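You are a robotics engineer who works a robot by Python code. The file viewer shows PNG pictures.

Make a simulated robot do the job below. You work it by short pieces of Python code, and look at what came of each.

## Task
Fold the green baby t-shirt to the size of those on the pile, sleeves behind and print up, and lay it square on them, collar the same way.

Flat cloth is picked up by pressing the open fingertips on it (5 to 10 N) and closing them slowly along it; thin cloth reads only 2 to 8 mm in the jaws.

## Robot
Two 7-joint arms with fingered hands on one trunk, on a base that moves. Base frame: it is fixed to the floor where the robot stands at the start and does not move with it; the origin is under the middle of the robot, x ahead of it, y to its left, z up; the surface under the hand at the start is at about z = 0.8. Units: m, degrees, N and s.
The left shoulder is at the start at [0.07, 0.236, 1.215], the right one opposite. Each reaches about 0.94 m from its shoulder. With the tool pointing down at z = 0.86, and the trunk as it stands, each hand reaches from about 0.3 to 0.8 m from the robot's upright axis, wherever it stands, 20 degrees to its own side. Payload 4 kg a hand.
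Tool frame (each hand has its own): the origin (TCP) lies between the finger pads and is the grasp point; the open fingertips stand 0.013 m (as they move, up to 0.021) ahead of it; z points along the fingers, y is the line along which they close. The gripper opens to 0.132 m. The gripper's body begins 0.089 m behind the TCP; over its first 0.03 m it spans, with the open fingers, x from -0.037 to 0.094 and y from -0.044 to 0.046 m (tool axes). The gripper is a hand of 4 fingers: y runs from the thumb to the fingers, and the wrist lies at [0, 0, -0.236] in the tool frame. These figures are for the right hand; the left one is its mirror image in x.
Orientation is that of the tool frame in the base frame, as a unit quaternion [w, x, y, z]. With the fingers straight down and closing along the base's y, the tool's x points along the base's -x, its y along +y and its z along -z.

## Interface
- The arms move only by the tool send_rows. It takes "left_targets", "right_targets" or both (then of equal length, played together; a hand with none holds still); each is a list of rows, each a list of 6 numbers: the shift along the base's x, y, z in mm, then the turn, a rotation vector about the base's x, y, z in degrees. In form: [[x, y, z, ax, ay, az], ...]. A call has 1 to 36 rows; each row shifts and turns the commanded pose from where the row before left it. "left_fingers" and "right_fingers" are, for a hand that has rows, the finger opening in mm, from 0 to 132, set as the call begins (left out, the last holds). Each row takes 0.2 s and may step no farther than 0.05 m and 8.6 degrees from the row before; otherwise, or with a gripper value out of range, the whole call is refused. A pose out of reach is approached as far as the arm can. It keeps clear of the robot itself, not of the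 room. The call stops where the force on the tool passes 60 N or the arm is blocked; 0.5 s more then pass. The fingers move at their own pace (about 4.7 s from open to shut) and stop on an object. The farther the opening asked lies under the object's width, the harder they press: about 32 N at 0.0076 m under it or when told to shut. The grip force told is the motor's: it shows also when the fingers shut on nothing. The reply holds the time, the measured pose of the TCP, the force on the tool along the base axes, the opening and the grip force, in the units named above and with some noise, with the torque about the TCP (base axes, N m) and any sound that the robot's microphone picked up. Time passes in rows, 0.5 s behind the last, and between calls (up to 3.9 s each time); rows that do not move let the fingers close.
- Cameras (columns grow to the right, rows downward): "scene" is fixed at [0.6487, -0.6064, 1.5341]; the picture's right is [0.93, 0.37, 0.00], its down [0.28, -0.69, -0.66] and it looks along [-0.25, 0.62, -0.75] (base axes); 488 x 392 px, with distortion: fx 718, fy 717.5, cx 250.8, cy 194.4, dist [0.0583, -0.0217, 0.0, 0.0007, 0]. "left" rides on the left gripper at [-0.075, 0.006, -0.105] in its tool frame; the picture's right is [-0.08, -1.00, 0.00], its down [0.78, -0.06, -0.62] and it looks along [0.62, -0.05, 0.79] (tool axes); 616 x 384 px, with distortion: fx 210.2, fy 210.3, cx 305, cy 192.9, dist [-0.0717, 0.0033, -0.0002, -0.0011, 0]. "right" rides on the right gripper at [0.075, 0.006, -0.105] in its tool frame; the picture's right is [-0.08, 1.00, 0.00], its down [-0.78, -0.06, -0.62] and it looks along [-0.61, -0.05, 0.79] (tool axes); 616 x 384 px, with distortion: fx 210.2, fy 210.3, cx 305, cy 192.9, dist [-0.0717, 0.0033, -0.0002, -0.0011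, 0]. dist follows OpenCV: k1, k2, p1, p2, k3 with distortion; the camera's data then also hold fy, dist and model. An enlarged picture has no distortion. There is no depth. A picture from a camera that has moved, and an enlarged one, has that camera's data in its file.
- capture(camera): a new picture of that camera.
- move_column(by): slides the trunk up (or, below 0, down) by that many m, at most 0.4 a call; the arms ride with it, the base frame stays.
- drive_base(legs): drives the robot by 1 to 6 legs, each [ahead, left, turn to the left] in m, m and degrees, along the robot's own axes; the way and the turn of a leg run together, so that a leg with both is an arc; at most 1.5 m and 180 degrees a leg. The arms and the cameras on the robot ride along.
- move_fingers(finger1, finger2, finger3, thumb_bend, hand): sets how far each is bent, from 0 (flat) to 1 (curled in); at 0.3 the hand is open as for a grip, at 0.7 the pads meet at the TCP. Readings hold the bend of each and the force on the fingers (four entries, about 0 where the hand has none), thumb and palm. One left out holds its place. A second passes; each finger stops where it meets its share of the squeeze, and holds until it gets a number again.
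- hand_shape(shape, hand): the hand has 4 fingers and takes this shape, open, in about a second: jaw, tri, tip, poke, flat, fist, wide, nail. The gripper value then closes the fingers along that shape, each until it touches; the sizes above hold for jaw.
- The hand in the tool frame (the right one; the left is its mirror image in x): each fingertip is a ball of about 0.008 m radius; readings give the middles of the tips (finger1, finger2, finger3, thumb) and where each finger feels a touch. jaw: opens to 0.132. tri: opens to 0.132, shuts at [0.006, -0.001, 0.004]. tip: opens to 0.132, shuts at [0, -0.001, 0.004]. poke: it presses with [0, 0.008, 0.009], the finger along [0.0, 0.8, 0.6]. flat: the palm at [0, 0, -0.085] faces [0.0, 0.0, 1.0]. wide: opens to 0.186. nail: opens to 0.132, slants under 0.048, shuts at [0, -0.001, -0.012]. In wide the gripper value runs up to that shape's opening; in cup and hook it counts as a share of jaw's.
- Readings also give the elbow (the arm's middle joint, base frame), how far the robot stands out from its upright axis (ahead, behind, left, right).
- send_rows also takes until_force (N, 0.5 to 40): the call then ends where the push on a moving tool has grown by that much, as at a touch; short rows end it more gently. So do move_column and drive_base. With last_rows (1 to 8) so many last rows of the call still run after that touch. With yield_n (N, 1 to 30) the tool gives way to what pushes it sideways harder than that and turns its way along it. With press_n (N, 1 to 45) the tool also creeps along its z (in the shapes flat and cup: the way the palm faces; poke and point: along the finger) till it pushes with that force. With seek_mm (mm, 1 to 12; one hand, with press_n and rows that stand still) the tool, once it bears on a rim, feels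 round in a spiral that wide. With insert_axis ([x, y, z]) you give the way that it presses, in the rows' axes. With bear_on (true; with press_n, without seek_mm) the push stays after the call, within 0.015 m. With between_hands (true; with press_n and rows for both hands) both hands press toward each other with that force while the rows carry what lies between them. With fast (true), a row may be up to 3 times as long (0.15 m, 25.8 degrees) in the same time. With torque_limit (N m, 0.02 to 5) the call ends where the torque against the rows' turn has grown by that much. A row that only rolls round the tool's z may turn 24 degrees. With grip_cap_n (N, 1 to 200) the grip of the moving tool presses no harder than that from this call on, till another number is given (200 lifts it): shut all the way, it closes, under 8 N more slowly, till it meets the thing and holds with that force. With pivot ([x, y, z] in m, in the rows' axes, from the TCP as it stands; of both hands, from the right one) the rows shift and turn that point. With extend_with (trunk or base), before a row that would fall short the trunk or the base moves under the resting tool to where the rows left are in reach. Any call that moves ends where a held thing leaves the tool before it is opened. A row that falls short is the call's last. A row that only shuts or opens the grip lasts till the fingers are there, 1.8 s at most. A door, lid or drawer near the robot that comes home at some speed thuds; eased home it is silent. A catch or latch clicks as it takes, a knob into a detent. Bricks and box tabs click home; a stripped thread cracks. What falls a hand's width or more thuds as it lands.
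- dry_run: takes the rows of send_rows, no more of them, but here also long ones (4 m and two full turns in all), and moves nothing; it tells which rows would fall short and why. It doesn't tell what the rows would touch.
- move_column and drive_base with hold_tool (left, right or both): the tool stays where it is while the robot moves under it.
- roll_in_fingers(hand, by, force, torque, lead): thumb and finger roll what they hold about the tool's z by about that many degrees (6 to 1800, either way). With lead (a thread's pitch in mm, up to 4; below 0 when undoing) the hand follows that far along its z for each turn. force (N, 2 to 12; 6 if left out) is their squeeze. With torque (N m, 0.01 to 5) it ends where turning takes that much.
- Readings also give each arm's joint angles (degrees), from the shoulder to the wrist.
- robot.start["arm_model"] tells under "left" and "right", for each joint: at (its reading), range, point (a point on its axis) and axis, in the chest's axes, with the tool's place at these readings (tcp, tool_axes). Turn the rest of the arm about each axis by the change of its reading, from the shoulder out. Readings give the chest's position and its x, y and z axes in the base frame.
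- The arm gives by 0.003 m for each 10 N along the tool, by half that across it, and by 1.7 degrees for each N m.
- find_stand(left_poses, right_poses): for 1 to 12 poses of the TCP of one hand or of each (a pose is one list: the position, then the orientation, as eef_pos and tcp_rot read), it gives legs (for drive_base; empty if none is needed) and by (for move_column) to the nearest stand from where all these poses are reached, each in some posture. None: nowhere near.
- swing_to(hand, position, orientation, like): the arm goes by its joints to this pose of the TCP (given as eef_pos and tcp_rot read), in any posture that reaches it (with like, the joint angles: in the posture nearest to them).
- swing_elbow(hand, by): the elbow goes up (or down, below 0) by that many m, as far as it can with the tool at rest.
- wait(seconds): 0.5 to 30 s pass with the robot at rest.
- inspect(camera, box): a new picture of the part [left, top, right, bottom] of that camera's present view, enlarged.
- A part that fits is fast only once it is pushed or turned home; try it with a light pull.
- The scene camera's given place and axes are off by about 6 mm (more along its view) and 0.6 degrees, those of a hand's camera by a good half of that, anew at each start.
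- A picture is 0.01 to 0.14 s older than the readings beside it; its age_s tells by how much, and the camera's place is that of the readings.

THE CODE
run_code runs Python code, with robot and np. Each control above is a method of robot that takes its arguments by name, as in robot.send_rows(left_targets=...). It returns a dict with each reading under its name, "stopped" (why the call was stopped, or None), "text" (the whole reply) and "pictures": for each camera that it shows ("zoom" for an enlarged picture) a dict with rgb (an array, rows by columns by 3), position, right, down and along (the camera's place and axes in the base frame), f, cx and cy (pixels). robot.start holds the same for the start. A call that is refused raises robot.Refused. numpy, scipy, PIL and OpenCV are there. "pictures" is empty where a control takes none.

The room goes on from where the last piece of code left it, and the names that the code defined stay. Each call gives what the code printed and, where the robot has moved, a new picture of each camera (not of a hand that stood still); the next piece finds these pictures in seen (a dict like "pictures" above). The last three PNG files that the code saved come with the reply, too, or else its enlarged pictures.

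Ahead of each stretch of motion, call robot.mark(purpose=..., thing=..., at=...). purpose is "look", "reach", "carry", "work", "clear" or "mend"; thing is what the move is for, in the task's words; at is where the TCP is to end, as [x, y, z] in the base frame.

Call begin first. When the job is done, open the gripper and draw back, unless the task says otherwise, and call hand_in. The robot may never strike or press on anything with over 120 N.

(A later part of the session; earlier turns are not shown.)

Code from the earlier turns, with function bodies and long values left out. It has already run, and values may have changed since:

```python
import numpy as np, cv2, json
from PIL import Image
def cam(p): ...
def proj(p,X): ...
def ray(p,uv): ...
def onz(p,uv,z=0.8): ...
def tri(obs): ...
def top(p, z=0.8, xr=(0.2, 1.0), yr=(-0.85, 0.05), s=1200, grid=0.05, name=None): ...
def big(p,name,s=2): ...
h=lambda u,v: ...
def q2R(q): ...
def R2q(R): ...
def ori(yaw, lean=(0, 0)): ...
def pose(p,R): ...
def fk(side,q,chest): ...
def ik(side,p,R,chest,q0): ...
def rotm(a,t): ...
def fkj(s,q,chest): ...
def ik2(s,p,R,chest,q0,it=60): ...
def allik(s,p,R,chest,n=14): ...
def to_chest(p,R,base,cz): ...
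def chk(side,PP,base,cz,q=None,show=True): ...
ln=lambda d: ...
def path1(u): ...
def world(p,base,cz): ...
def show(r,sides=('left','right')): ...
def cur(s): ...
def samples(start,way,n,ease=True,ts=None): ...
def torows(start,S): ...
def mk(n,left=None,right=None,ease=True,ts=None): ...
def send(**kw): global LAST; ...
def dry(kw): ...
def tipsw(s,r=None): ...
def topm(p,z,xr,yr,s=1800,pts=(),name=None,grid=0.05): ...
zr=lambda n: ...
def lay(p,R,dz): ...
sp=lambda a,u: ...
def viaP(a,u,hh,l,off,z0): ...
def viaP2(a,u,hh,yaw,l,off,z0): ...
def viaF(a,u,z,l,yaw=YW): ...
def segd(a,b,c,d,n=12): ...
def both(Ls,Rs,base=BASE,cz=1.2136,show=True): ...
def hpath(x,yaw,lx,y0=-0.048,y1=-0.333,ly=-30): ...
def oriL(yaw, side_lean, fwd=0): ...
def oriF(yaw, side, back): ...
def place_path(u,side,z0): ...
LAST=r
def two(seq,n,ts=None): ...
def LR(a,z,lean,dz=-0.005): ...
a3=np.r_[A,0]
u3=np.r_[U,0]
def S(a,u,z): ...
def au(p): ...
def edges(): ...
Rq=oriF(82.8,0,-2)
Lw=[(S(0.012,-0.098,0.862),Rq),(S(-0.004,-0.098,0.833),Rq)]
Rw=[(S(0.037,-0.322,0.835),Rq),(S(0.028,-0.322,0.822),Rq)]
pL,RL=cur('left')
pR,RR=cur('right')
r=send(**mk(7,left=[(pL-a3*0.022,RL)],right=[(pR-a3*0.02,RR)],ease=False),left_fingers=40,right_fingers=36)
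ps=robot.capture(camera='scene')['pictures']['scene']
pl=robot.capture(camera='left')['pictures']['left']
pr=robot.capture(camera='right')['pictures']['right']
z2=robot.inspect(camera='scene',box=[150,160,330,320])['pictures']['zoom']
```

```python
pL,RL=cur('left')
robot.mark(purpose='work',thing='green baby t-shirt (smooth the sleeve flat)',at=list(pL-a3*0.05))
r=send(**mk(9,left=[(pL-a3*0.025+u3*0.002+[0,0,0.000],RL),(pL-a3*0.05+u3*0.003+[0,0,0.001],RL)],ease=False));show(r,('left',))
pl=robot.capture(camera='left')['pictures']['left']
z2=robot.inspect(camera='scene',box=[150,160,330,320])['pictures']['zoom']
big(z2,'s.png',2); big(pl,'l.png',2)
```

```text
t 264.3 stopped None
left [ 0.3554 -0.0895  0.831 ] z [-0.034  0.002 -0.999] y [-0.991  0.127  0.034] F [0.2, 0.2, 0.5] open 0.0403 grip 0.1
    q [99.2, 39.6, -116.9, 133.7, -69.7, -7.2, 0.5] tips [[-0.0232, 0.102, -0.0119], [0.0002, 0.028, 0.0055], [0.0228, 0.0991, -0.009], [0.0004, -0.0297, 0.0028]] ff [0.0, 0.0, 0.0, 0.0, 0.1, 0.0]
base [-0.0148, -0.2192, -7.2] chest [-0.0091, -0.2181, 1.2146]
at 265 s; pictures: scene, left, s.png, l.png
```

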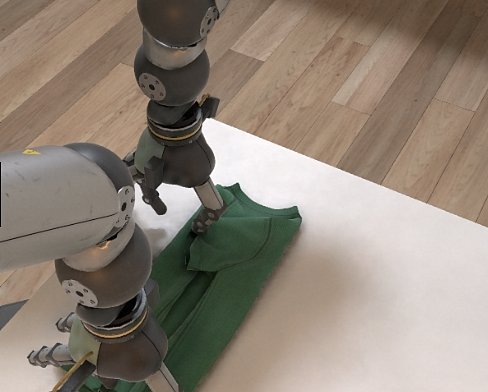

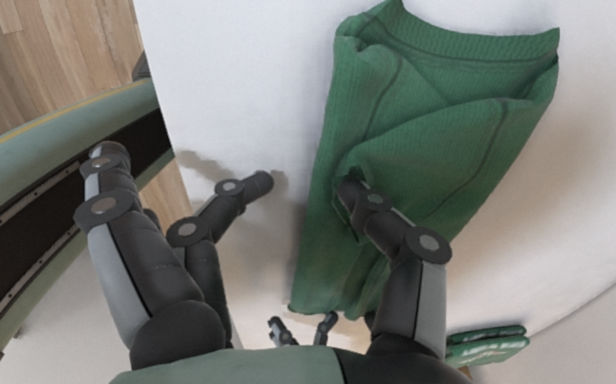

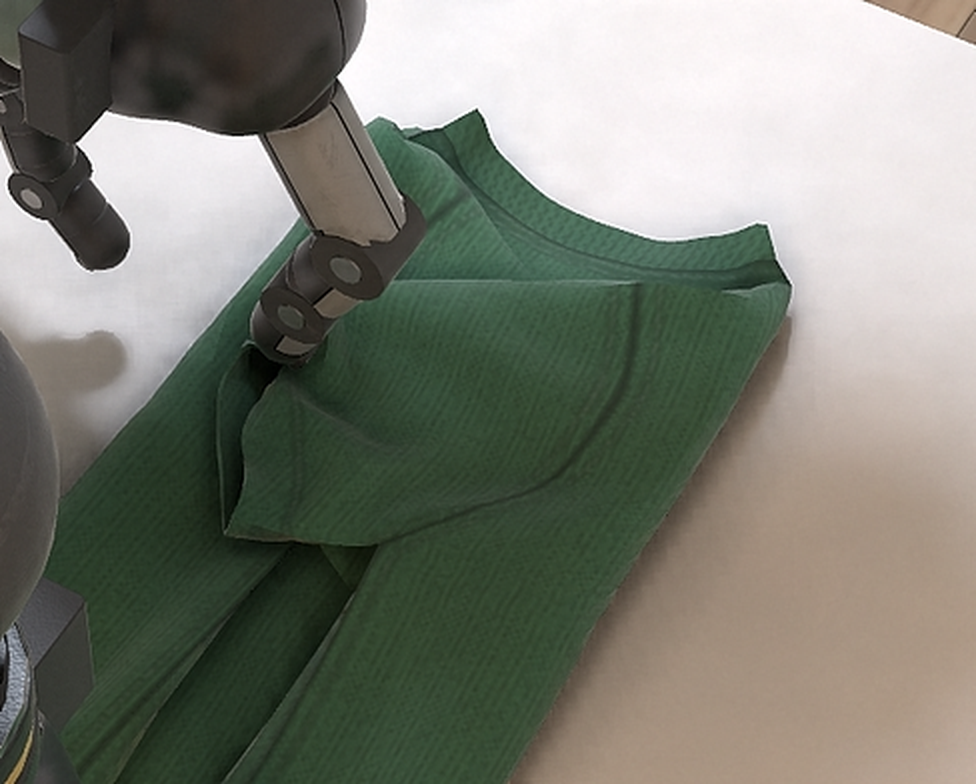

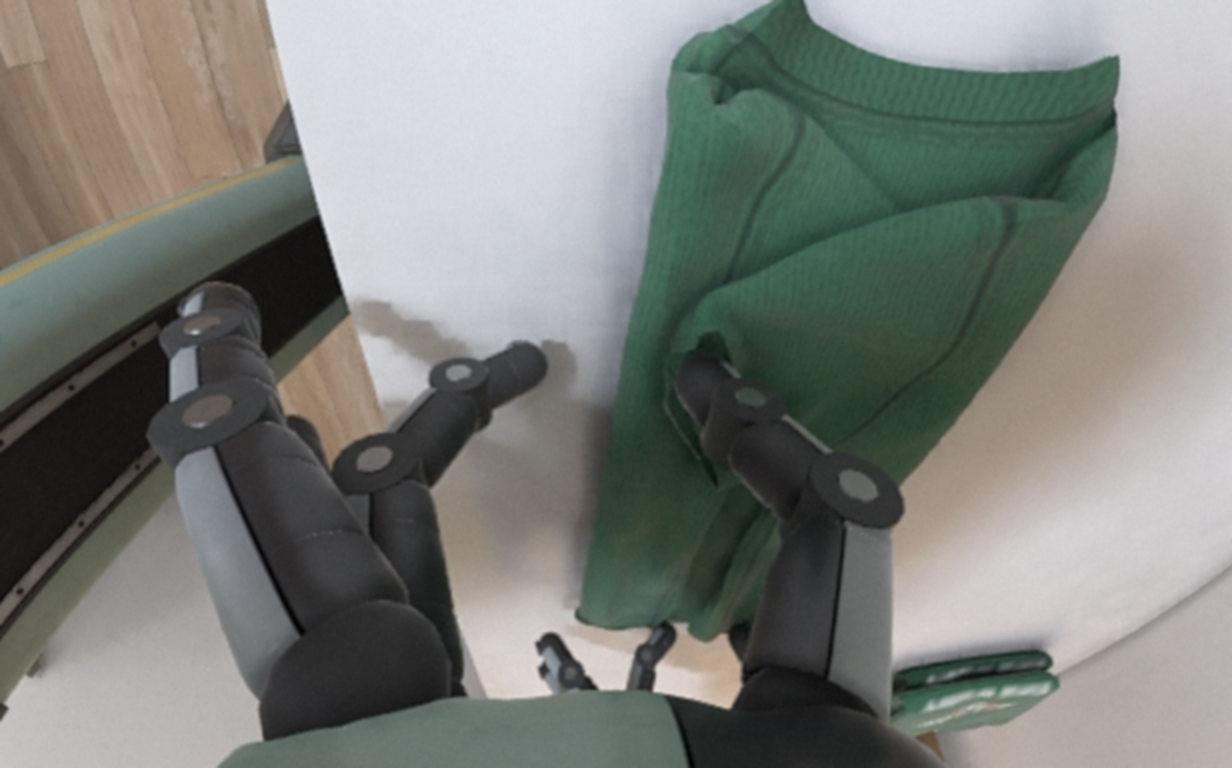

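```python
for s in ('left','right'):
    print(s,[j['range'] for j in robot.start['arm_model'][s]['joints']] if 'joints' in robot.start['arm_model'][s] else robot.start['arm_model'][s].keys())
B=LAST['robot x, y, heading']
path=[(-0.325,0.815),(-0.29,0.89),(-0.19,0.94),(-0.09,0.90),(-0.04,0.84)]
print('config1')
for rl,ll,ry,ly in [(22,-7,-7,-7),(15,-10,-7,-7)]:
    both([(S(0.038,u,z),oriL(ly,ll,0)) for u,z in path],[(S(-0.046,u,z),oriL(ry,rl,0)) for u,z in path],base=B)
    print()
print('config2')
for ll,rl in [(-22,7),(-15,10)]:
    both([(S(-0.044,u,z),oriL(173,ll,0)) for u,z in path],[(S(0.036,u,z),oriL(173,rl,0)) for u,z in path],base=B)
    print()
```

```text
left dict_keys(['at', 'range', 'point', 'axis', 'slides', 'tcp', 'tool_axes'])
right dict_keys(['at', 'range', 'point', 'axis', 'slides', 'tcp', 'tool_axes'])
config1
  L [  98.   -2. -118.   87.  -62.   17.  -90.] 0.0 21  R [ 105.   -0. -128.  133.  -65.  -30.  128.] 0.0 11 dist [0.152 0.152 0.137]
  L [ 108.    5. -116.   97.  -64.   22.  -88.] 0.0 20  R [ 118.   -3. -118.  135.  -64.  -15.  133.] 0.0 9 dist [0.17  0.17  0.137]
  L [ 118.   19. -119.  109.  -64.   26.  -93.] 0.0 20  R [ 124.  -13. -108.  122.  -66.   -0.  132.] 0.0 10 dist [0.189 0.189 0.137]
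  L [ 117.   32. -127.  113.  -63.   19. -104.] 0.0 20  R [ 102.  -23. -100.   99.  -84.  -10.  122.] 6.1 0 dist [0.18  0.182 0.134]
  L [ 108.   39. -127.  111.  -64.   11. -112.] 0.0 20  R [  85.  -23. -100.   88.  -84.  -24.  111.] 34.3 0 dist [0.17  0.177 0.127]

  L [  98.   -3. -118.   84.  -63.   21.  -92.] 0.0 20  R [ 103.    8. -123.  130.  -64.  -23.  118.] 0.0 14 dist [0.148 0.149 0.13 ]
  L [ 108.    4. -116.   94.  -64.   26.  -90.] 0.0 20  R [ 115.    4. -116.  132.  -64.   -9.  124.] 0.0 12 dist [0.162 0.163 0.13 ]
  L [ 117.   18. -120.  106.  -64.   29.  -95.] 0.0 20  R [ 121.   -8. -107.  119.  -65.    5.  126.] 0.0 15 dist [0.173 0.177 0.13 ]
  L [ 116.   31. -127.  110.  -64.   23. -105.] 0.0 20  R [ 109.  -23. -105.   97.  -73.    2.  119.] 0.0 0 dist [0.173 0.181 0.13 ]
  L [ 108.   38. -128.  108.  -65.   15. -114.] 0.0 19  R [ 85. -23. -98.  84. -84. -19. 106.] 24.4 0 dist [0.155 0.168 0.125]

config2
  L [ 103.  -14. -120.  117.  -69.  -20.  130.] 0.0 9  R [ 105.   11. -127.  102.  -54.   15.  -92.] 0.0 20 dist [0.165 0.191 0.133]
  L [ 117.   -8. -115.  129.  -66.  -12.  133.] 0.0 15  R [ 112.    9. -121.  103.  -59.   23.  -88.] 0.0 25 dist [0.17  0.19  0.133]
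  L [ 113.   16. -106.  144.  -80.  -11.  127.] 3.8 0  R [ 114.   -4. -114.   90.  -64.   31.  -86.] 0.0 19 dist [0.157 0.175 0.13 ]
  L [  99.   40. -106.  144.  -84.  -23.  104.] 29.3 0  R [ 107.  -22. -115.   67.  -66.   34.  -89.] 0.0 1 dist [0.119 0.119 0.107]
  L [ 76.  57. -96. 144. -84. -40.  86.] 9.5 0  R [  85.  -23.  -96.   54.  -82.    5. -103.] 28.2 0 dist [0.156 0.156 0.119]

  L [ 101.   -9. -118.  115.  -67.  -14.  122.] 0.0 14  R [ 104.   11. -127.   99.  -55.   19.  -94.] 0.0 20 dist [0.157 0.167 0.126]
  L [ 115.   -2. -114.  126.  -64.   -6.  125.] 0.0 18  R [ 111.    8. -121.  100.  -59.   26.  -90.] 0.0 25 dist [0.162 0.168 0.126]
  L [ 123.   17. -115.  141.  -64.   -3.  120.] 0.0 3  R [ 113.   -5. -114.   87.  -64.   35.  -88.] 0.0 18 dist [0.16  0.159 0.126]
  L [  99.   43. -102.  144.  -84.  -15.  101.] 10.4 0  R [ 106.  -23. -116.   63.  -67.   37.  -92.] 0.1 0 dist [0.124 0.124 0.116]
  L [ 106.   51. -128.  143.  -65.  -28.   86.] 0.0 1  R [  86.  -23.  -98.   53.  -81.   10. -104.] 32.1 0 dist [0.153 0.153 0.118]
at 265 s; pictures: none, as the robot has not moved
```

```python
pL,RL=cur('left');pR,RR=cur('right')
RLh=oriL(-7.2,-11,2);RRh=oriL(-7.2,17,2)
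Lw=[(pL+[0.002,0,0.035],RL),(S(0.0,-0.15,0.905),oriL(50,-5,0)),(S(0.04,-0.25,0.90),oriL(12,-10,1)),(S(0.04,-0.325,0.85),RLh)]
Rw=[(pR+[0,0,0.03],RR),(S(-0.025,-0.335,0.875),oriL(40,9,0)),(S(-0.046,-0.335,0.87),oriL(3,16,2)),(S(-0.044,-0.328,0.845),RRh)]
both(Lw,Rw,base=B)
kw=mk(18,left=Lw,right=Rw,ts=[0,0.16,0.46,0.76,1]);print(np.linalg.norm(np.array(kw['right_targets'])[:,3:],axis=1).max());dry(kw)
path=[(-0.325,0.815),(-0.395,0.83),(-0.36,0.89),(-0.26,0.94),(-0.16,0.90),(-0.12,0.84)]
both([(S(0.038,u,z),RLh) for u,z in path],[(S(-0.044,u,z),RRh) for u,z in path],base=B)
```

```text
L [ 111.   38. -123.  136.  -65.   -0.    2.] 0.0 8  R [ 109.   14. -123.  113.  -57.    9.    5.] 0.0 24 dist [0.241 0.241 0.241]
  L [ 114.   32. -119.  124.  -62.   11.  -34.] 0.0 20  R [ 107.   25. -116.  130.  -61.   -7.   54.] 0.0 14 dist [0.249 0.239 0.211]
  L [ 111.   11. -119.  101.  -60.   26.  -72.] 0.0 24  R [ 108.   17. -118.  138.  -64.  -20.  106.] 0.0 6 dist [0.2   0.2   0.168]
  L [ 104.   -5. -120.   84.  -62.   28.  -91.] 0.0 18  R [ 107.   10. -122.  135.  -64.  -23.  120.] 0.0 9 dist [0.155 0.155 0.136]
9.932368507195115
every row is in reach
left fingertips at the last pose, as now bent (base frame): [[0.469, -0.234, 0.861], [0.434, -0.304, 0.846], [0.424, -0.229, 0.869], [0.427, -0.361, 0.846]]
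right fingertips at the last pose, as now bent (base frame): [[0.335, -0.22, 0.853], [0.353, -0.298, 0.841], [0.379, -0.225, 0.866], [0.346, -0.351, 0.84]]
  L [  98.   -5. -119.   81.  -65.   23.  -93.] 0.0 18  R [ 102.    9. -123.  132.  -64.  -27.  118.] 0.0 12 dist [0.152 0.152 0.133]
  L [  98.  -17. -119.   68.  -66.   29.  -94.] 0.0 6  R [ 103.   24. -125.  139.  -64.  -30.  109.] 0.0 5 dist [0.145 0.147 0.133]
  L [ 107.  -10. -117.   80.  -65.   33.  -90.] 0.0 13  R [ 115.   17. -120.  142.  -64.  -17.  119.] 0.0 2 dist [0.157 0.159 0.133]
  L [ 116.    6. -118.   97.  -64.   34.  -91.] 0.0 20  R [ 122.    3. -110.  132.  -64.   -2.  127.] 0.0 12 dist [0.174 0.176 0.133]
  L [ 115.   19. -125.  106.  -62.   27.  -97.] 0.0 22  R [ 114.  -13. -109.  114.  -67.   -3.  126.] 0.0 10 dist [0.178 0.181 0.133]
  L [ 107.   24. -127.  105.  -62.   18. -103.] 0.0 20  R [ 102.  -20. -112.  102.  -70.  -10.  122.] 0.0 3 dist [0.178 0.183 0.133]
at 267 s; pictures: scene
```

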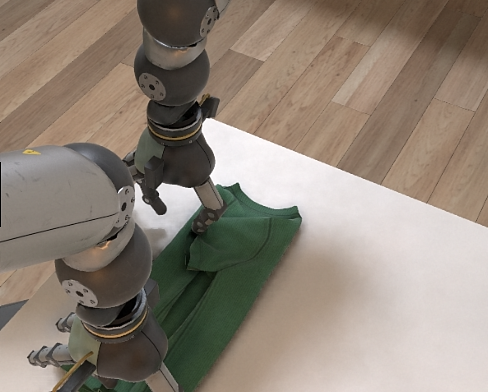

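```python
RLh=oriL(-7.2,-12,1);RRh=oriL(-7.2,15,1)
Lw=[(pL+[0.002,0,0.035],RL),(S(0.0,-0.15,0.905),oriL(50,-5,0)),(S(0.04,-0.25,0.90),oriL(12,-10,1)),(S(0.04,-0.325,0.85),RLh)]
Rw=[(pR+[0,0,0.03],RR),(S(-0.025,-0.335,0.875),oriL(42,8,0)),(S(-0.046,-0.335,0.87),oriL(5,14,1)),(S(-0.044,-0.328,0.845),RRh)]
kw=mk(21,left=Lw,right=Rw,ts=[0,0.15,0.46,0.76,1]);print(np.linalg.norm(np.array(kw['right_targets'])[:,3:],axis=1).max(),np.linalg.norm(np.array(kw['left_targets'])[:,3:],axis=1).max())
robot.mark(purpose='reach',thing='green baby t-shirt (hem)',at=list(S(0.038,-0.325,0.817)))
r=send(**kw,left_fingers=44,right_fingers=44);show(r)
ps=robot.capture(camera='scene')['pictures']['scene']
pl=robot.capture(camera='left')['pictures']['left']
pr=robot.capture(camera='right')['pictures']['right']
big(pl,'l.png',2); big(pr,'r.png',2)
a_=topm(pl,0.808,(0.28,0.52),(-0.42,-0.2),s=2400)
b_=topm(pr,0.803,(0.28,0.52),(-0.42,-0.2),s=2400)
Image.fromarray(np.hstack([a_,b_])).save('c.png')
```

```text
7.82647552004709 7.60988606598758
t 272.0 stopped None
left [ 0.432  -0.3315  0.8505] z [-0.201  0.038 -0.979] y [0.124 0.992 0.013] F [0.1, 0.6, 0.7] open 0.0439 grip 0.1
    q [102.4, -3.7, -117.4, 84.2, -64.1, 26.6, -91.8] tips [[-0.0232, 0.102, -0.0119], [-0.0004, 0.0303, 0.0048], [0.0233, 0.1021, -0.0115], [-0.0003, -0.0316, 0.0035]] ff [0.1, 0.1, 0.0, 0.0, 0.0, 0.1]
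right [ 0.3486 -0.3237  0.8452] z [ 0.25  -0.013 -0.968] y [0.119 0.993 0.017] F [-0.3, -0.1, 0.7] open 0.0427 grip 0.1
    q [104.6, 12.2, -118.2, 133.9, -68.0, -19.7, 117.8] tips [[0.0232, 0.1021, -0.012], [0.0005, 0.0302, 0.0049], [-0.0229, 0.1025, -0.0119], [0.0002, -0.0315, 0.0043]] ff [0.0, 0.0, 0.0, 0.0, 0.1, 0.1]
base [-0.0148, -0.2192, -7.2] chest [-0.0088, -0.2191, 1.2142]
at 272 s; pictures: scene, right, left, l.png, r.png, c.png
```

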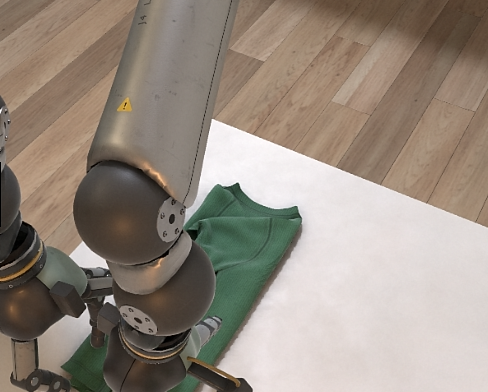

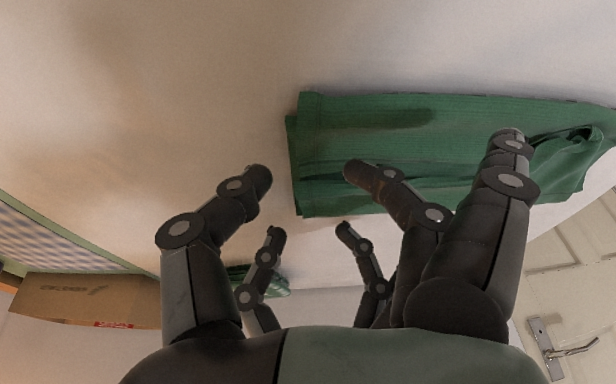

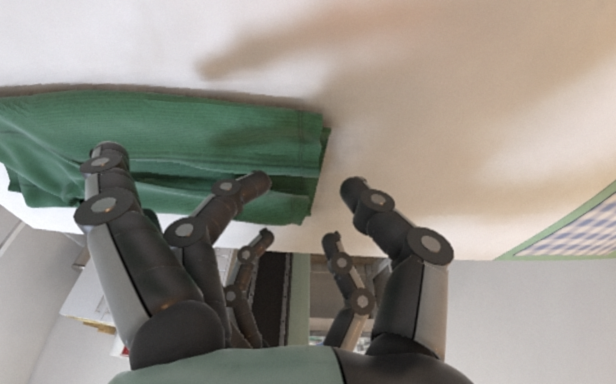

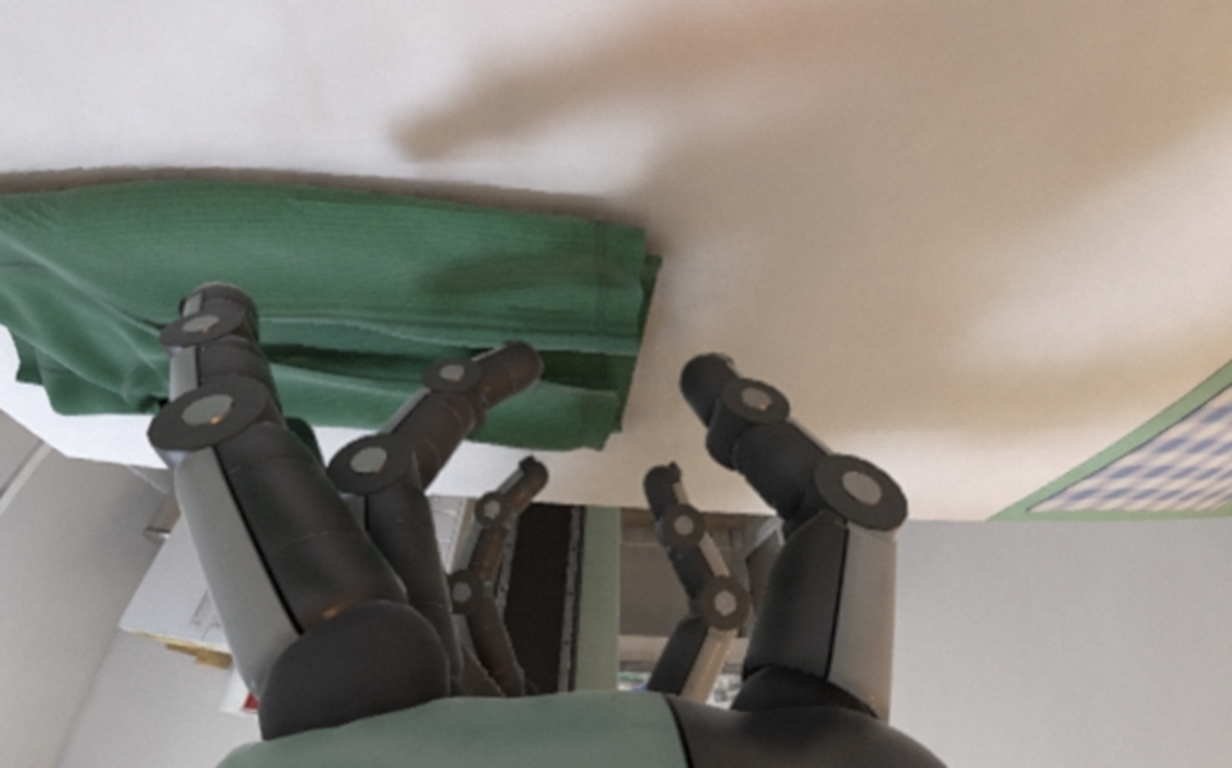

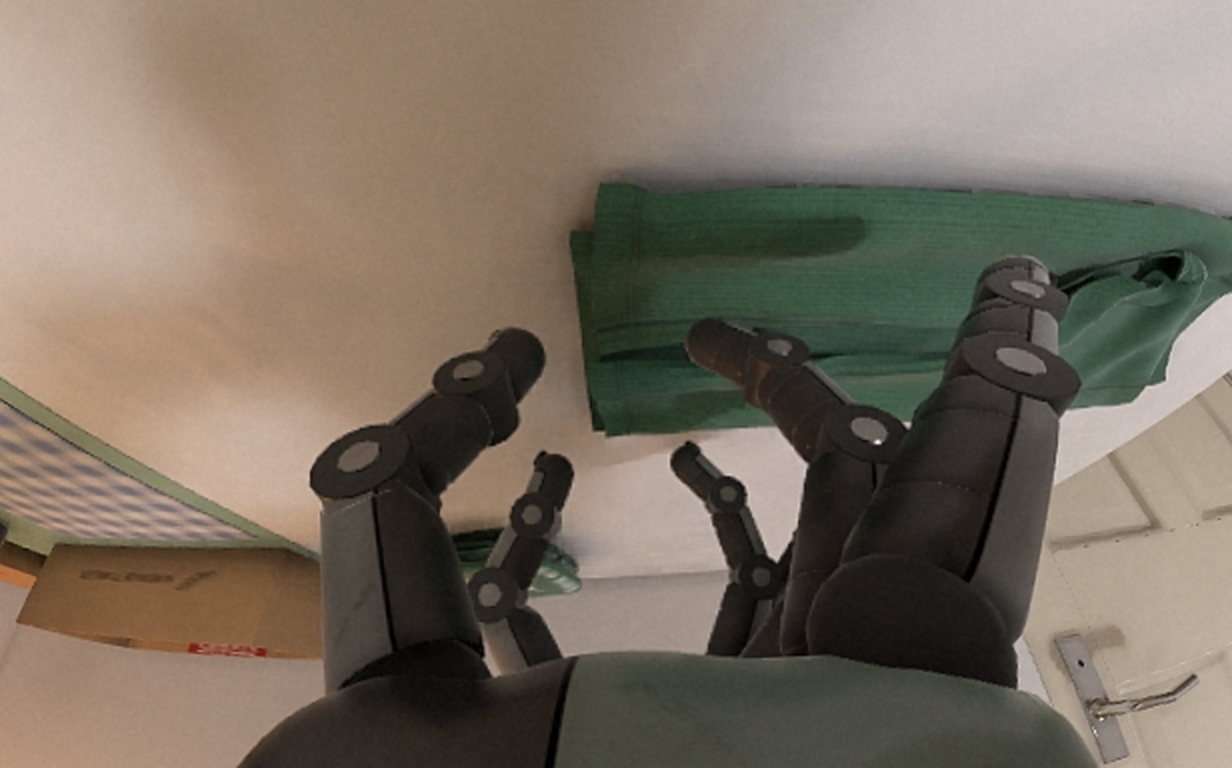

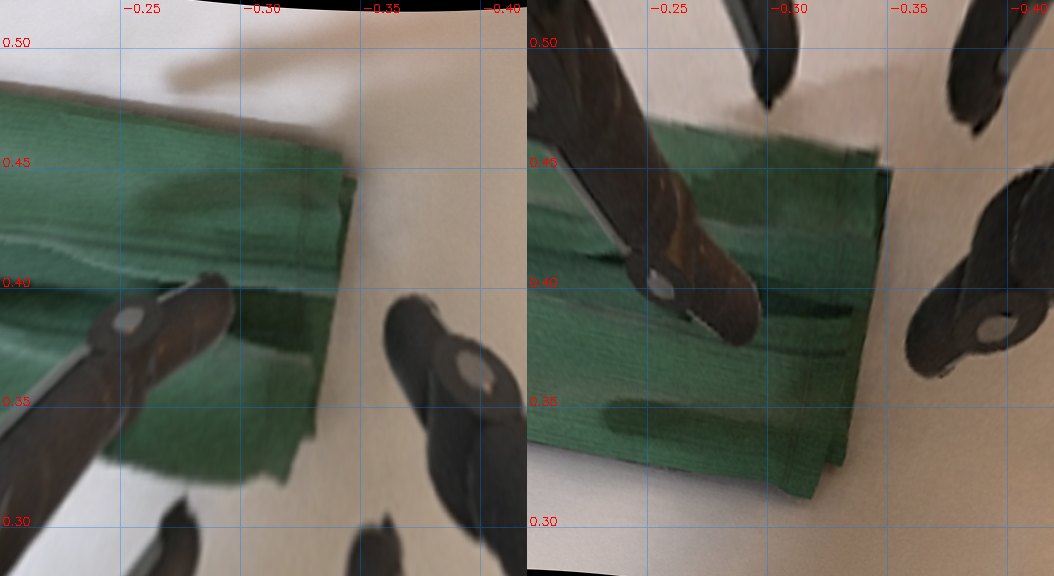

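```python
RLh=oriL(-8,-12,0);RRh=oriL(-8,15,0)
r=send(**mk(4,left=[((0.432,-0.322,0.824),RLh)],right=[((0.348,-0.311,0.819),RRh)]))
r=send(left_targets=zr(6),right_targets=zr(6),press_n=7,insert_axis=[0,0,-1]);show(r)
print(tipsw('left').round(3),tipsw('right').round(3))
z1=robot.inspect(camera='right',box=[220,100,420,250])['pictures']['zoom']
z2=robot.inspect(camera='left',box=[200,100,400,250])['pictures']['zoom']
Image.fromarray(z1['rgb']).save('a.png');Image.fromarray(z2['rgb']).save('b.png')
```

```text
t 275.2 stopped None
left [ 0.4321 -0.3216  0.816 ] z [-0.207  0.038 -0.978] y [0.139 0.99  0.009] F [0.4, 1.3, 7.0] open 0.0449 grip 0.0
    q [99.0, -3.4, -120.0, 83.2, -61.9, 24.2, -93.9] tips [[-0.0232, 0.102, -0.0119], [-0.0004, 0.0303, 0.0048], [0.0233, 0.1021, -0.0115], [-0.0003, -0.0316, 0.0035]] ff [0.0, 0.0, 0.1, 0.1, 0.1, 0.1]
right [ 0.3477 -0.3101  0.8123] z [ 0.264 -0.033 -0.964] y [0.142 0.99  0.005] F [0.4, -0.9, 5.6] open 0.0432 grip 0.0
    q [100.3, 6.8, -121.2, 129.4, -67.7, -23.8, 120.6] tips [[0.0232, 0.1021, -0.012], [0.0003, 0.0286, 0.0048], [-0.0229, 0.1025, -0.0119], [0.0002, -0.0315, 0.0043]] ff [0.0, 0.1, 0.1, 0.0, 0.1, 0.0]
base [-0.0148, -0.2192, -7.2] chest [-0.0099, -0.2192, 1.2147]
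[[ 0.471 -0.224  0.824]
 [ 0.436 -0.291  0.812]
 [ 0.426 -0.218  0.833]
 [ 0.427 -0.353  0.812]] [[ 0.337 -0.205  0.818]
 [ 0.353 -0.282  0.808]
 [ 0.381 -0.211  0.83 ]
 [ 0.344 -0.341  0.808]]
at 276 s; pictures: scene, right, left, a.png, b.png
```

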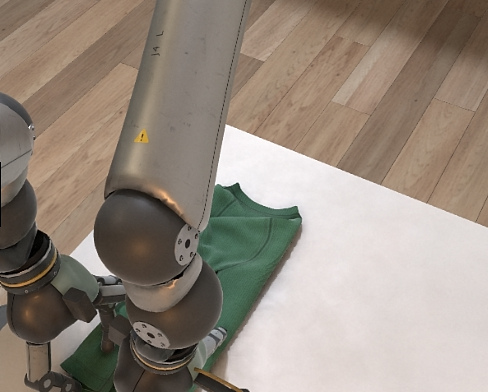

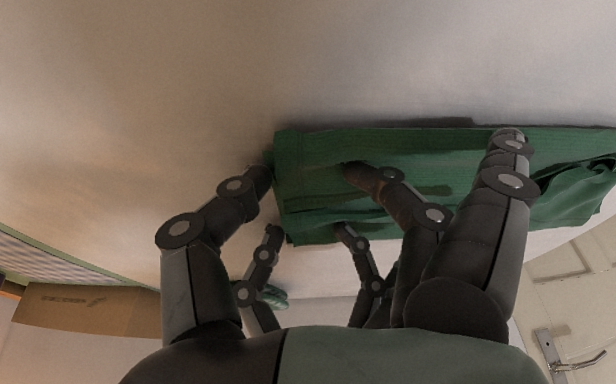

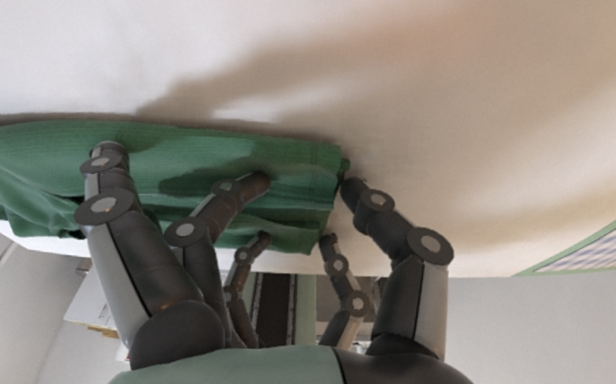

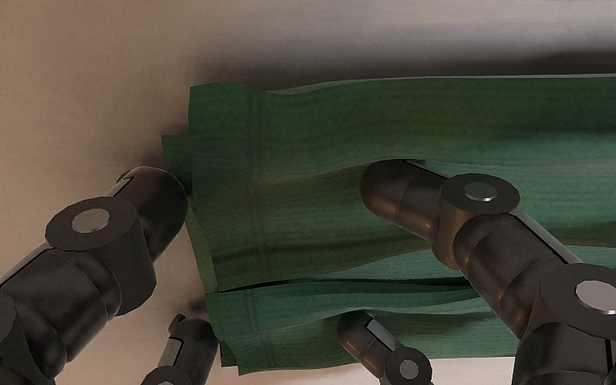

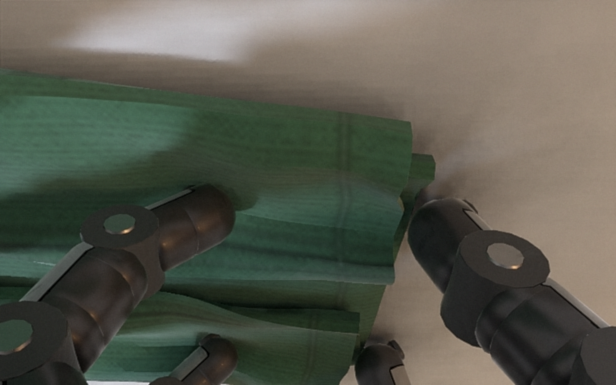

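```python
robot.mark(purpose='work',thing='green baby t-shirt (pinch the hem)',at=[0.435,-0.30,0.816])
rl=[list(np.r_[u3*21/7,0,0,0])]*7+zr(3)
r=send(left_targets=rl,right_targets=rl,left_fingers=0,right_fingers=0,press_n=7,insert_axis=[0,0,-1],grip_cap_n=20);show(r)
z1=robot.inspect(camera='right',box=[220,100,420,250])['pictures']['zoom']
z2=robot.inspect(camera='left',box=[200,100,400,250])['pictures']['zoom']
Image.fromarray(z1['rgb']).save('a.png');Image.fromarray(z2['rgb']).save('b.png')
```

```text
t 279.2 stopped None
left [ 0.435  -0.3014  0.815 ] z [-0.211  0.029 -0.977] y [ 0.138  0.99  -0.001] F [-0.7, -0.6, 6.5] open 0.005 grip 19.6
    q [99.2, 0.1, -120.3, 86.3, -61.2, 23.2, -94.6] tips [[-0.0225, 0.1009, -0.0112], [0.0005, 0.008, 0.0039], [0.0228, 0.0994, -0.0085], [-0.0002, -0.0109, 0.0038]] ff [0.0, 0.1, 0.0, 0.0, 0.0, 0.0]
right [ 0.3499 -0.2895  0.8124] z [ 0.264 -0.037 -0.964] y [0.143 0.99  0.001] F [0.7, -0.4, 5.8] open 0.0017 grip 20.0
    q [99.8, 3.5, -119.6, 126.8, -68.8, -22.1, 121.9] tips [[0.0236, 0.0941, -0.005], [0.0003, 0.0078, 0.004], [-0.022, 0.0942, -0.0056], [-0.0001, -0.0107, 0.004]] ff [0.1, 0.0, 0.0, 0.0, 0.5, 0.1]
base [-0.0148, -0.2192, -7.2] chest [-0.0099, -0.219, 1.2146]
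at 280 s; pictures: scene, right, left, a.png, b.png
```

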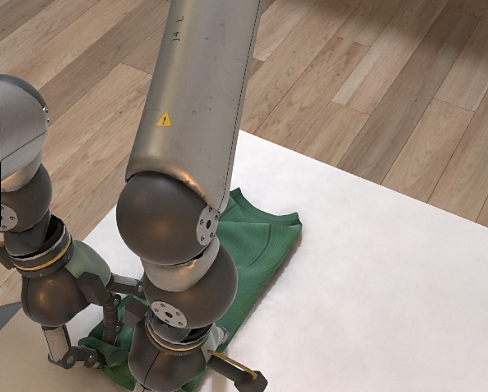

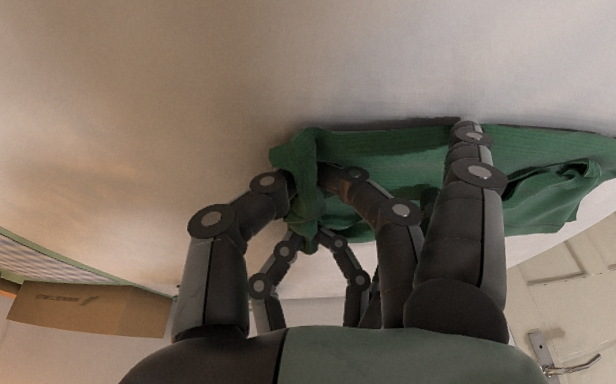

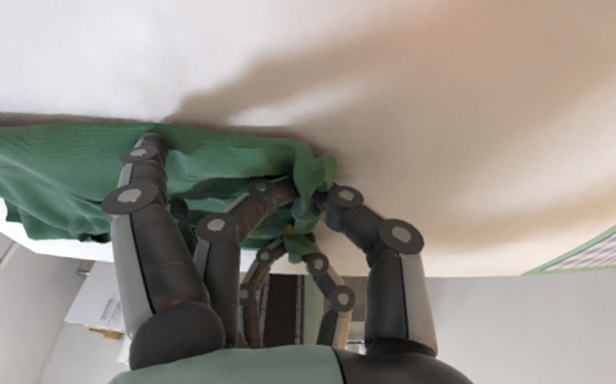

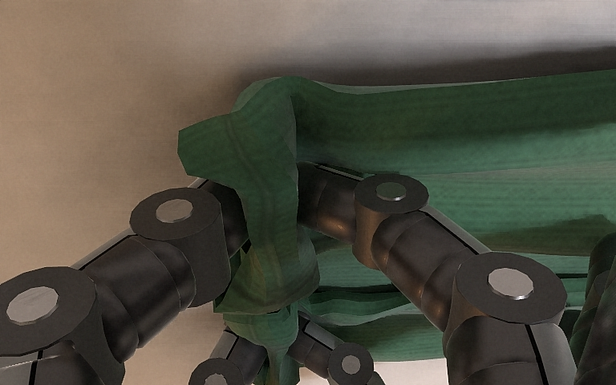

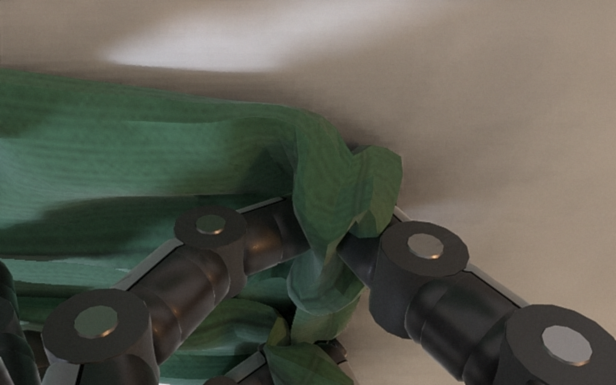

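```python
pL,RL=cur('left');pR,RR=cur('right')
def D2(du,dz,da=0): 
    d=u3*du+a3*da+[0,0,dz];return (pL+d,RL),(pR+d,RR)
W=[D2(-0.02,0.02),D2(-0.072,0.03),D2(-0.045,0.078),D2(0.04,0.108)]
kw=mk(20,left=[w[0] for w in W],right=[w[1] for w in W],ts=[0,0.15,0.40,0.66,1]);dry(kw)
robot.mark(purpose='work',thing='green baby t-shirt (fold in half, hem to collar)',at=list(pL+u3*0.15+[0,0,0.028]))
r=send(**kw);show(r)
ps=robot.capture(camera='scene')['pictures']['scene']
pl=robot.capture(camera='left')['pictures']['left']
pr=robot.capture(camera='right')['pictures']['right']
big(ps,'s.png',2);big(pl,'l.png',2); big(pr,'r.png',2)
```

```text
every row is in reach
left fingertips at the last pose, as now bent (base frame): [[0.473, -0.182, 0.915], [0.439, -0.254, 0.917], [0.428, -0.177, 0.924], [0.437, -0.272, 0.918]]
right fingertips at the last pose, as now bent (base frame): [[0.345, -0.161, 0.913], [0.357, -0.242, 0.914], [0.389, -0.176, 0.922], [0.354, -0.261, 0.915]]
t 286.1 stopped None
left [ 0.4394 -0.2612  0.9209] z [-0.213  0.027 -0.977] y [ 0.136  0.991 -0.003] F [-0.5, 0.5, 0.6] open 0.0048 grip 20.4
    q [110.2, 9.4, -114.1, 96.8, -68.1, 29.6, -94.6] tips [[-0.0225, 0.078, 0.003], [0.0005, 0.008, 0.0039], [0.0238, 0.078, 0.0029], [-0.0003, -0.0115, 0.0028]] ff [0.0, 0.1, 0.0, 0.1, 0.1, 0.0]
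right [ 0.3553 -0.249   0.9192] z [ 0.26  -0.034 -0.965] y [0.141 0.99  0.003] F [0.2, -0.3, 0.6] open 0.0017 grip 19.6
    q [116.4, 0.5, -108.9, 129.0, -68.6, -2.8, 127.2] tips [[0.0231, 0.0873, -0.0006], [0.0003, 0.0078, 0.004], [-0.0228, 0.0768, 0.0026], [-0.0001, -0.0107, 0.004]] ff [0.0, 0.0, 0.0, 0.0, 0.0, 0.1]
base [-0.0148, -0.2192, -7.2] chest [-0.009, -0.2187, 1.2146]
at 286 s; pictures: scene, right, left, s.png, l.png, r.png
```

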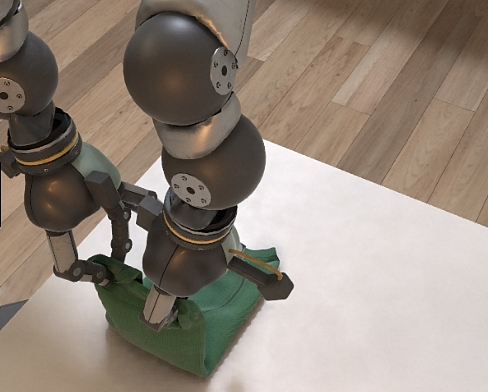

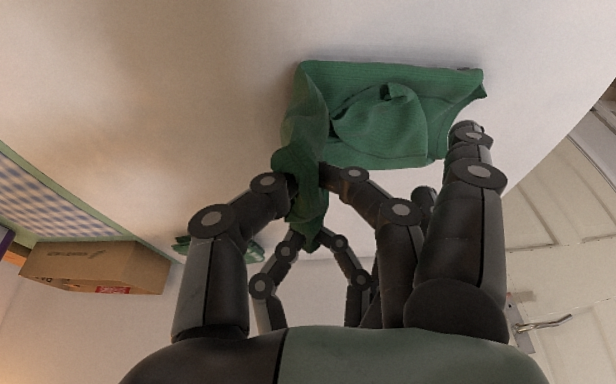

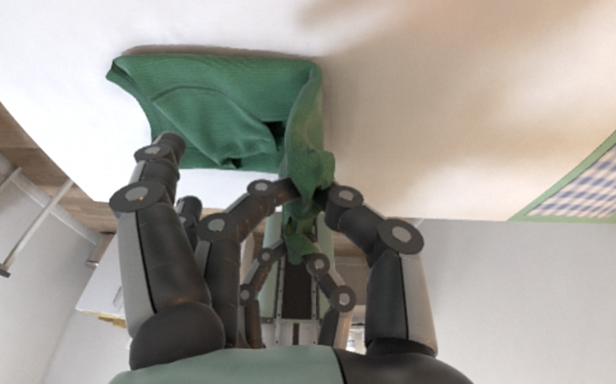

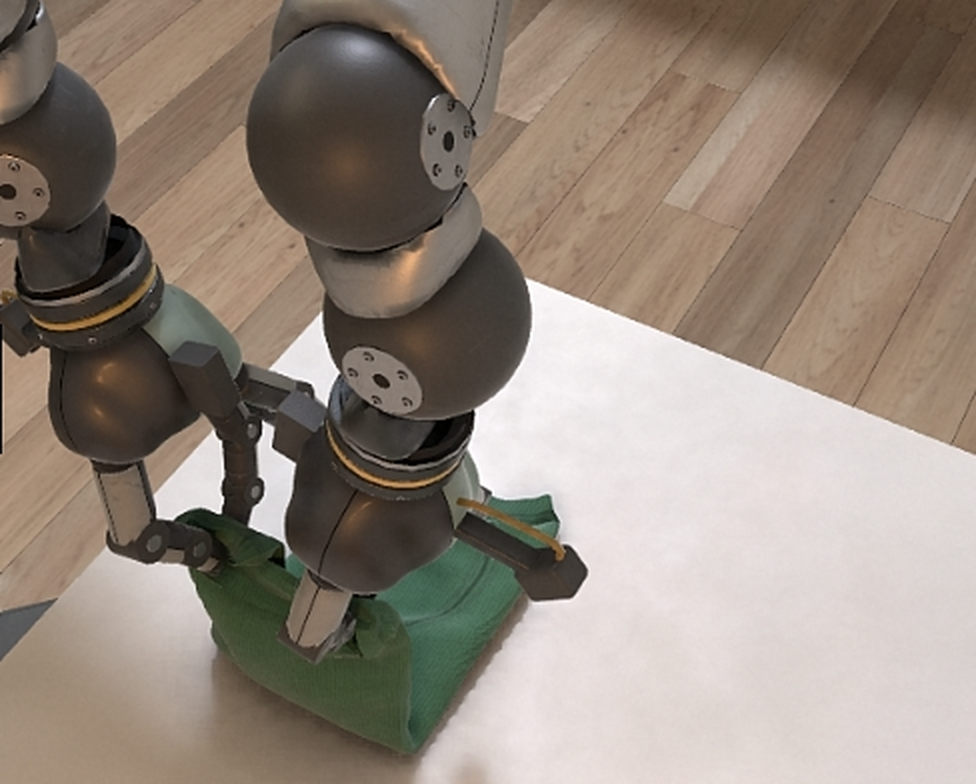

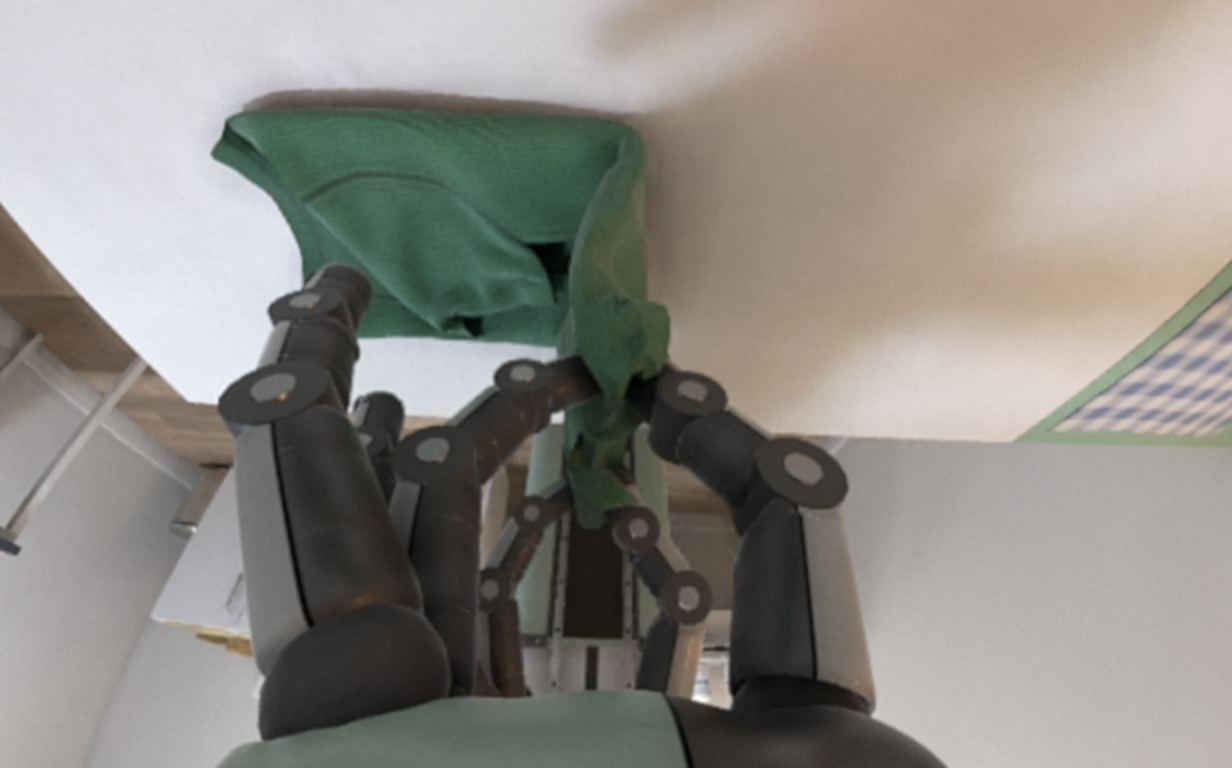

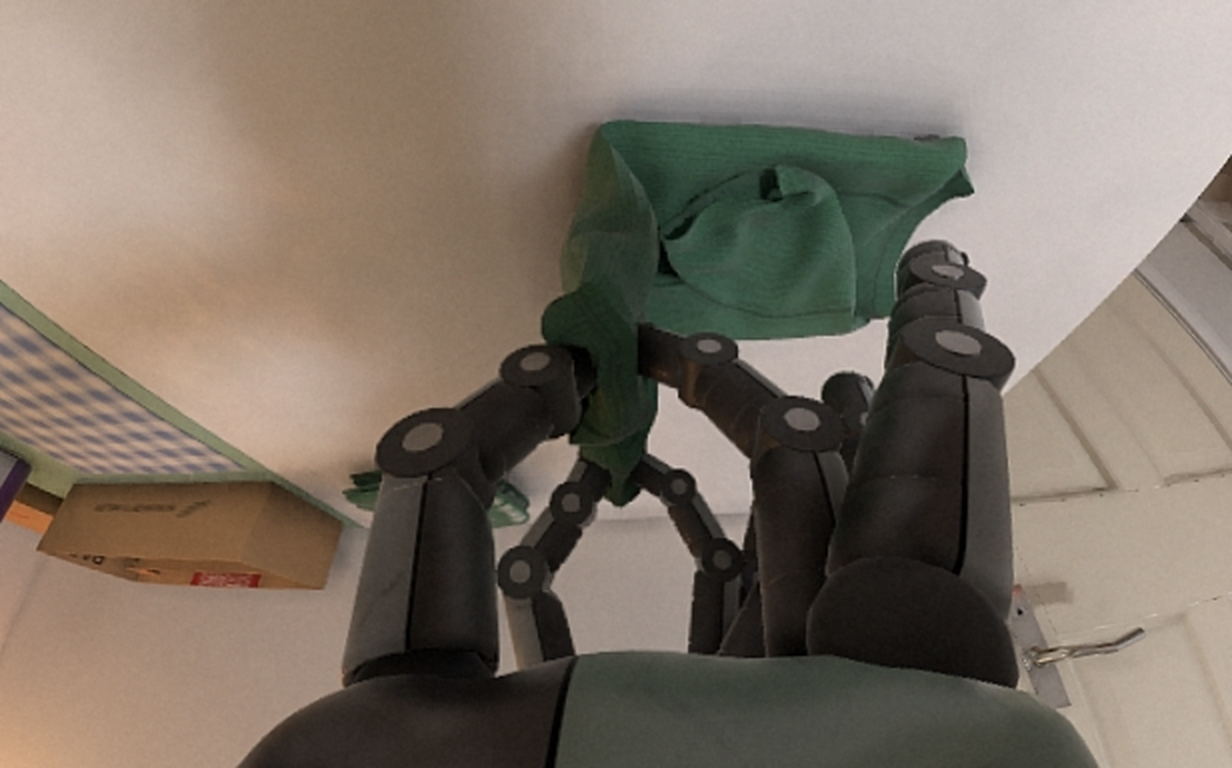

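```python
print('L far tip',au(onz(pl,[h(211,154)],0.818)),'far shoulder',au(onz(pl,[h(226,120)],0.812)),'corner',au(onz(pl,[h(644,135)],0.812)),'far edge',au(onz(pl,[h(400,109),h(600,118)],0.812)))
print('R near tip',au(onz(pr,[h(974,192)],0.812)),'shoulder',au(onz(pr,[h(965,140)],0.808)),'corner',au(onz(pr,[h(598,128)],0.808)),'edge',au(onz(pr,[h(750,122),h(880,134)],0.808)))
print('S far tip',au(onz(ps,[h(550,494)],0.82)),'corner',au(onz(ps,[h(412,753),h(213,640)],0.808)))
print(tri([(ps,[h(550,494)]),(pl,[h(211,154)])]))
print(au(cur('left')[0]),au(cur('right')[0]))
a_=topm(pl,0.812,(0.30,0.52),(-0.32,-0.04),s=2000)
b_=topm(pr,0.808,(0.30,0.52),(-0.32,-0.04),s=2000)
Image.fromarray(np.hstack([a_,b_])).save('c.png')
```

```text
L far tip [[ 0.058 -0.071]] far shoulder [[ 0.07  -0.081]] corner [[ 0.069 -0.266]] far edge [[ 0.075 -0.163]
 [ 0.075 -0.246]]
R near tip [[-0.032 -0.07 ]] shoulder [[-0.057 -0.086]] corner [[-0.072 -0.253]] edge [[-0.069 -0.188]
 [-0.061 -0.128]]
S far tip [[ 0.051 -0.079]] corner [[ 0.064 -0.266]
 [-0.075 -0.261]]
(array([ 0.4834, -0.104 ,  0.8409]), [0.0047, 0.0047])
[ 0.039 -0.254] [-0.046 -0.253]
at 286 s; pictures: c.png
```

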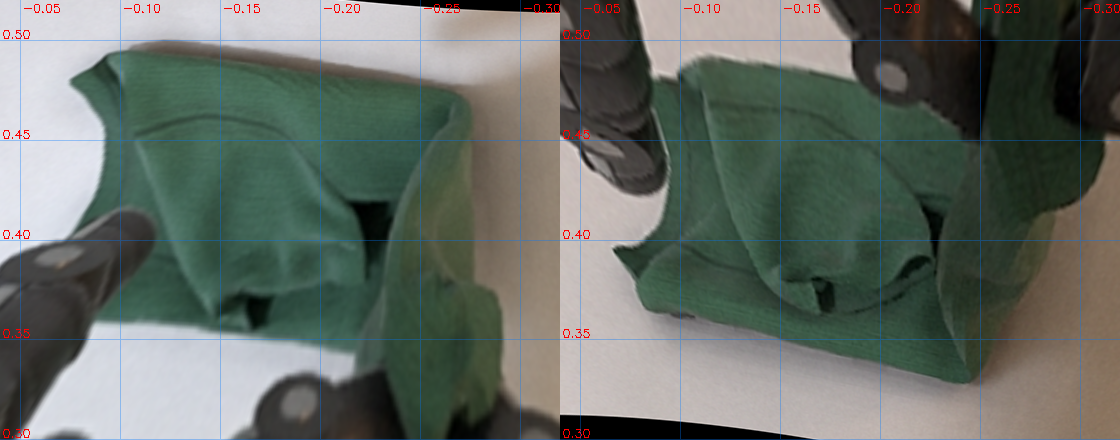

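```python
pL,RL=cur('left');pR,RR=cur('right')
W=[D2(0.052,-0.013,0.003),D2(0.092,-0.045,0.006),D2(0.111,-0.075,0.008)]
kw=mk(11,left=[w[0] for w in W],right=[w[1] for w in W]);dry(kw)
r=send(**kw);show(r)
ps=robot.capture(camera='scene')['pictures']['scene']
pl=robot.capture(camera='left')['pictures']['left']
pr=robot.capture(camera='right')['pictures']['right']
big(ps,'s.png',2);big(pl,'l.png',2); big(pr,'r.png',2)
```

```text
every row is in reach
left fingertips at the last pose, as now bent (base frame): [[0.493, -0.078, 0.838], [0.461, -0.145, 0.842], [0.449, -0.072, 0.847], [0.459, -0.163, 0.843]]
right fingertips at the last pose, as now bent (base frame): [[0.367, -0.052, 0.838], [0.379, -0.133, 0.84], [0.411, -0.068, 0.847], [0.376, -0.152, 0.84]]
t 289.5 stopped None
left [ 0.4605 -0.1528  0.8455] z [-0.207  0.028 -0.978] y [ 0.138  0.99  -0.001] F [-0.2, 0.6, 0.8] open 0.0048 grip 20.2
    q [105.1, 22.2, -122.8, 101.5, -64.0, 20.1, -104.3] tips [[-0.0225, 0.078, 0.003], [0.0005, 0.008, 0.0039], [0.0238, 0.078, 0.0029], [-0.0003, -0.0115, 0.0028]] ff [0.1, 0.1, 0.1, 0.0, 0.1, 0.1]
right [ 0.3768 -0.1404  0.8434] z [ 0.262 -0.037 -0.964] y [0.143 0.99  0.001] F [0.4, 0.0, 0.9] open 0.0017 grip 20.1
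    q [105.5, -18.0, -113.6, 105.1, -67.3, -5.9, 123.1] tips [[0.0231, 0.0873, -0.0006], [0.0009, 0.0081, 0.0045], [-0.0228, 0.0768, 0.0026], [-0.0001, -0.0107, 0.004]] ff [0.0, 0.0, 0.1, 0.0, 0.0, 0.0]
base [-0.0148, -0.2192, -7.2] chest [-0.0089, -0.2176, 1.2157]
at 290 s; pictures: scene, right, left, s.png, l.png, r.png
```

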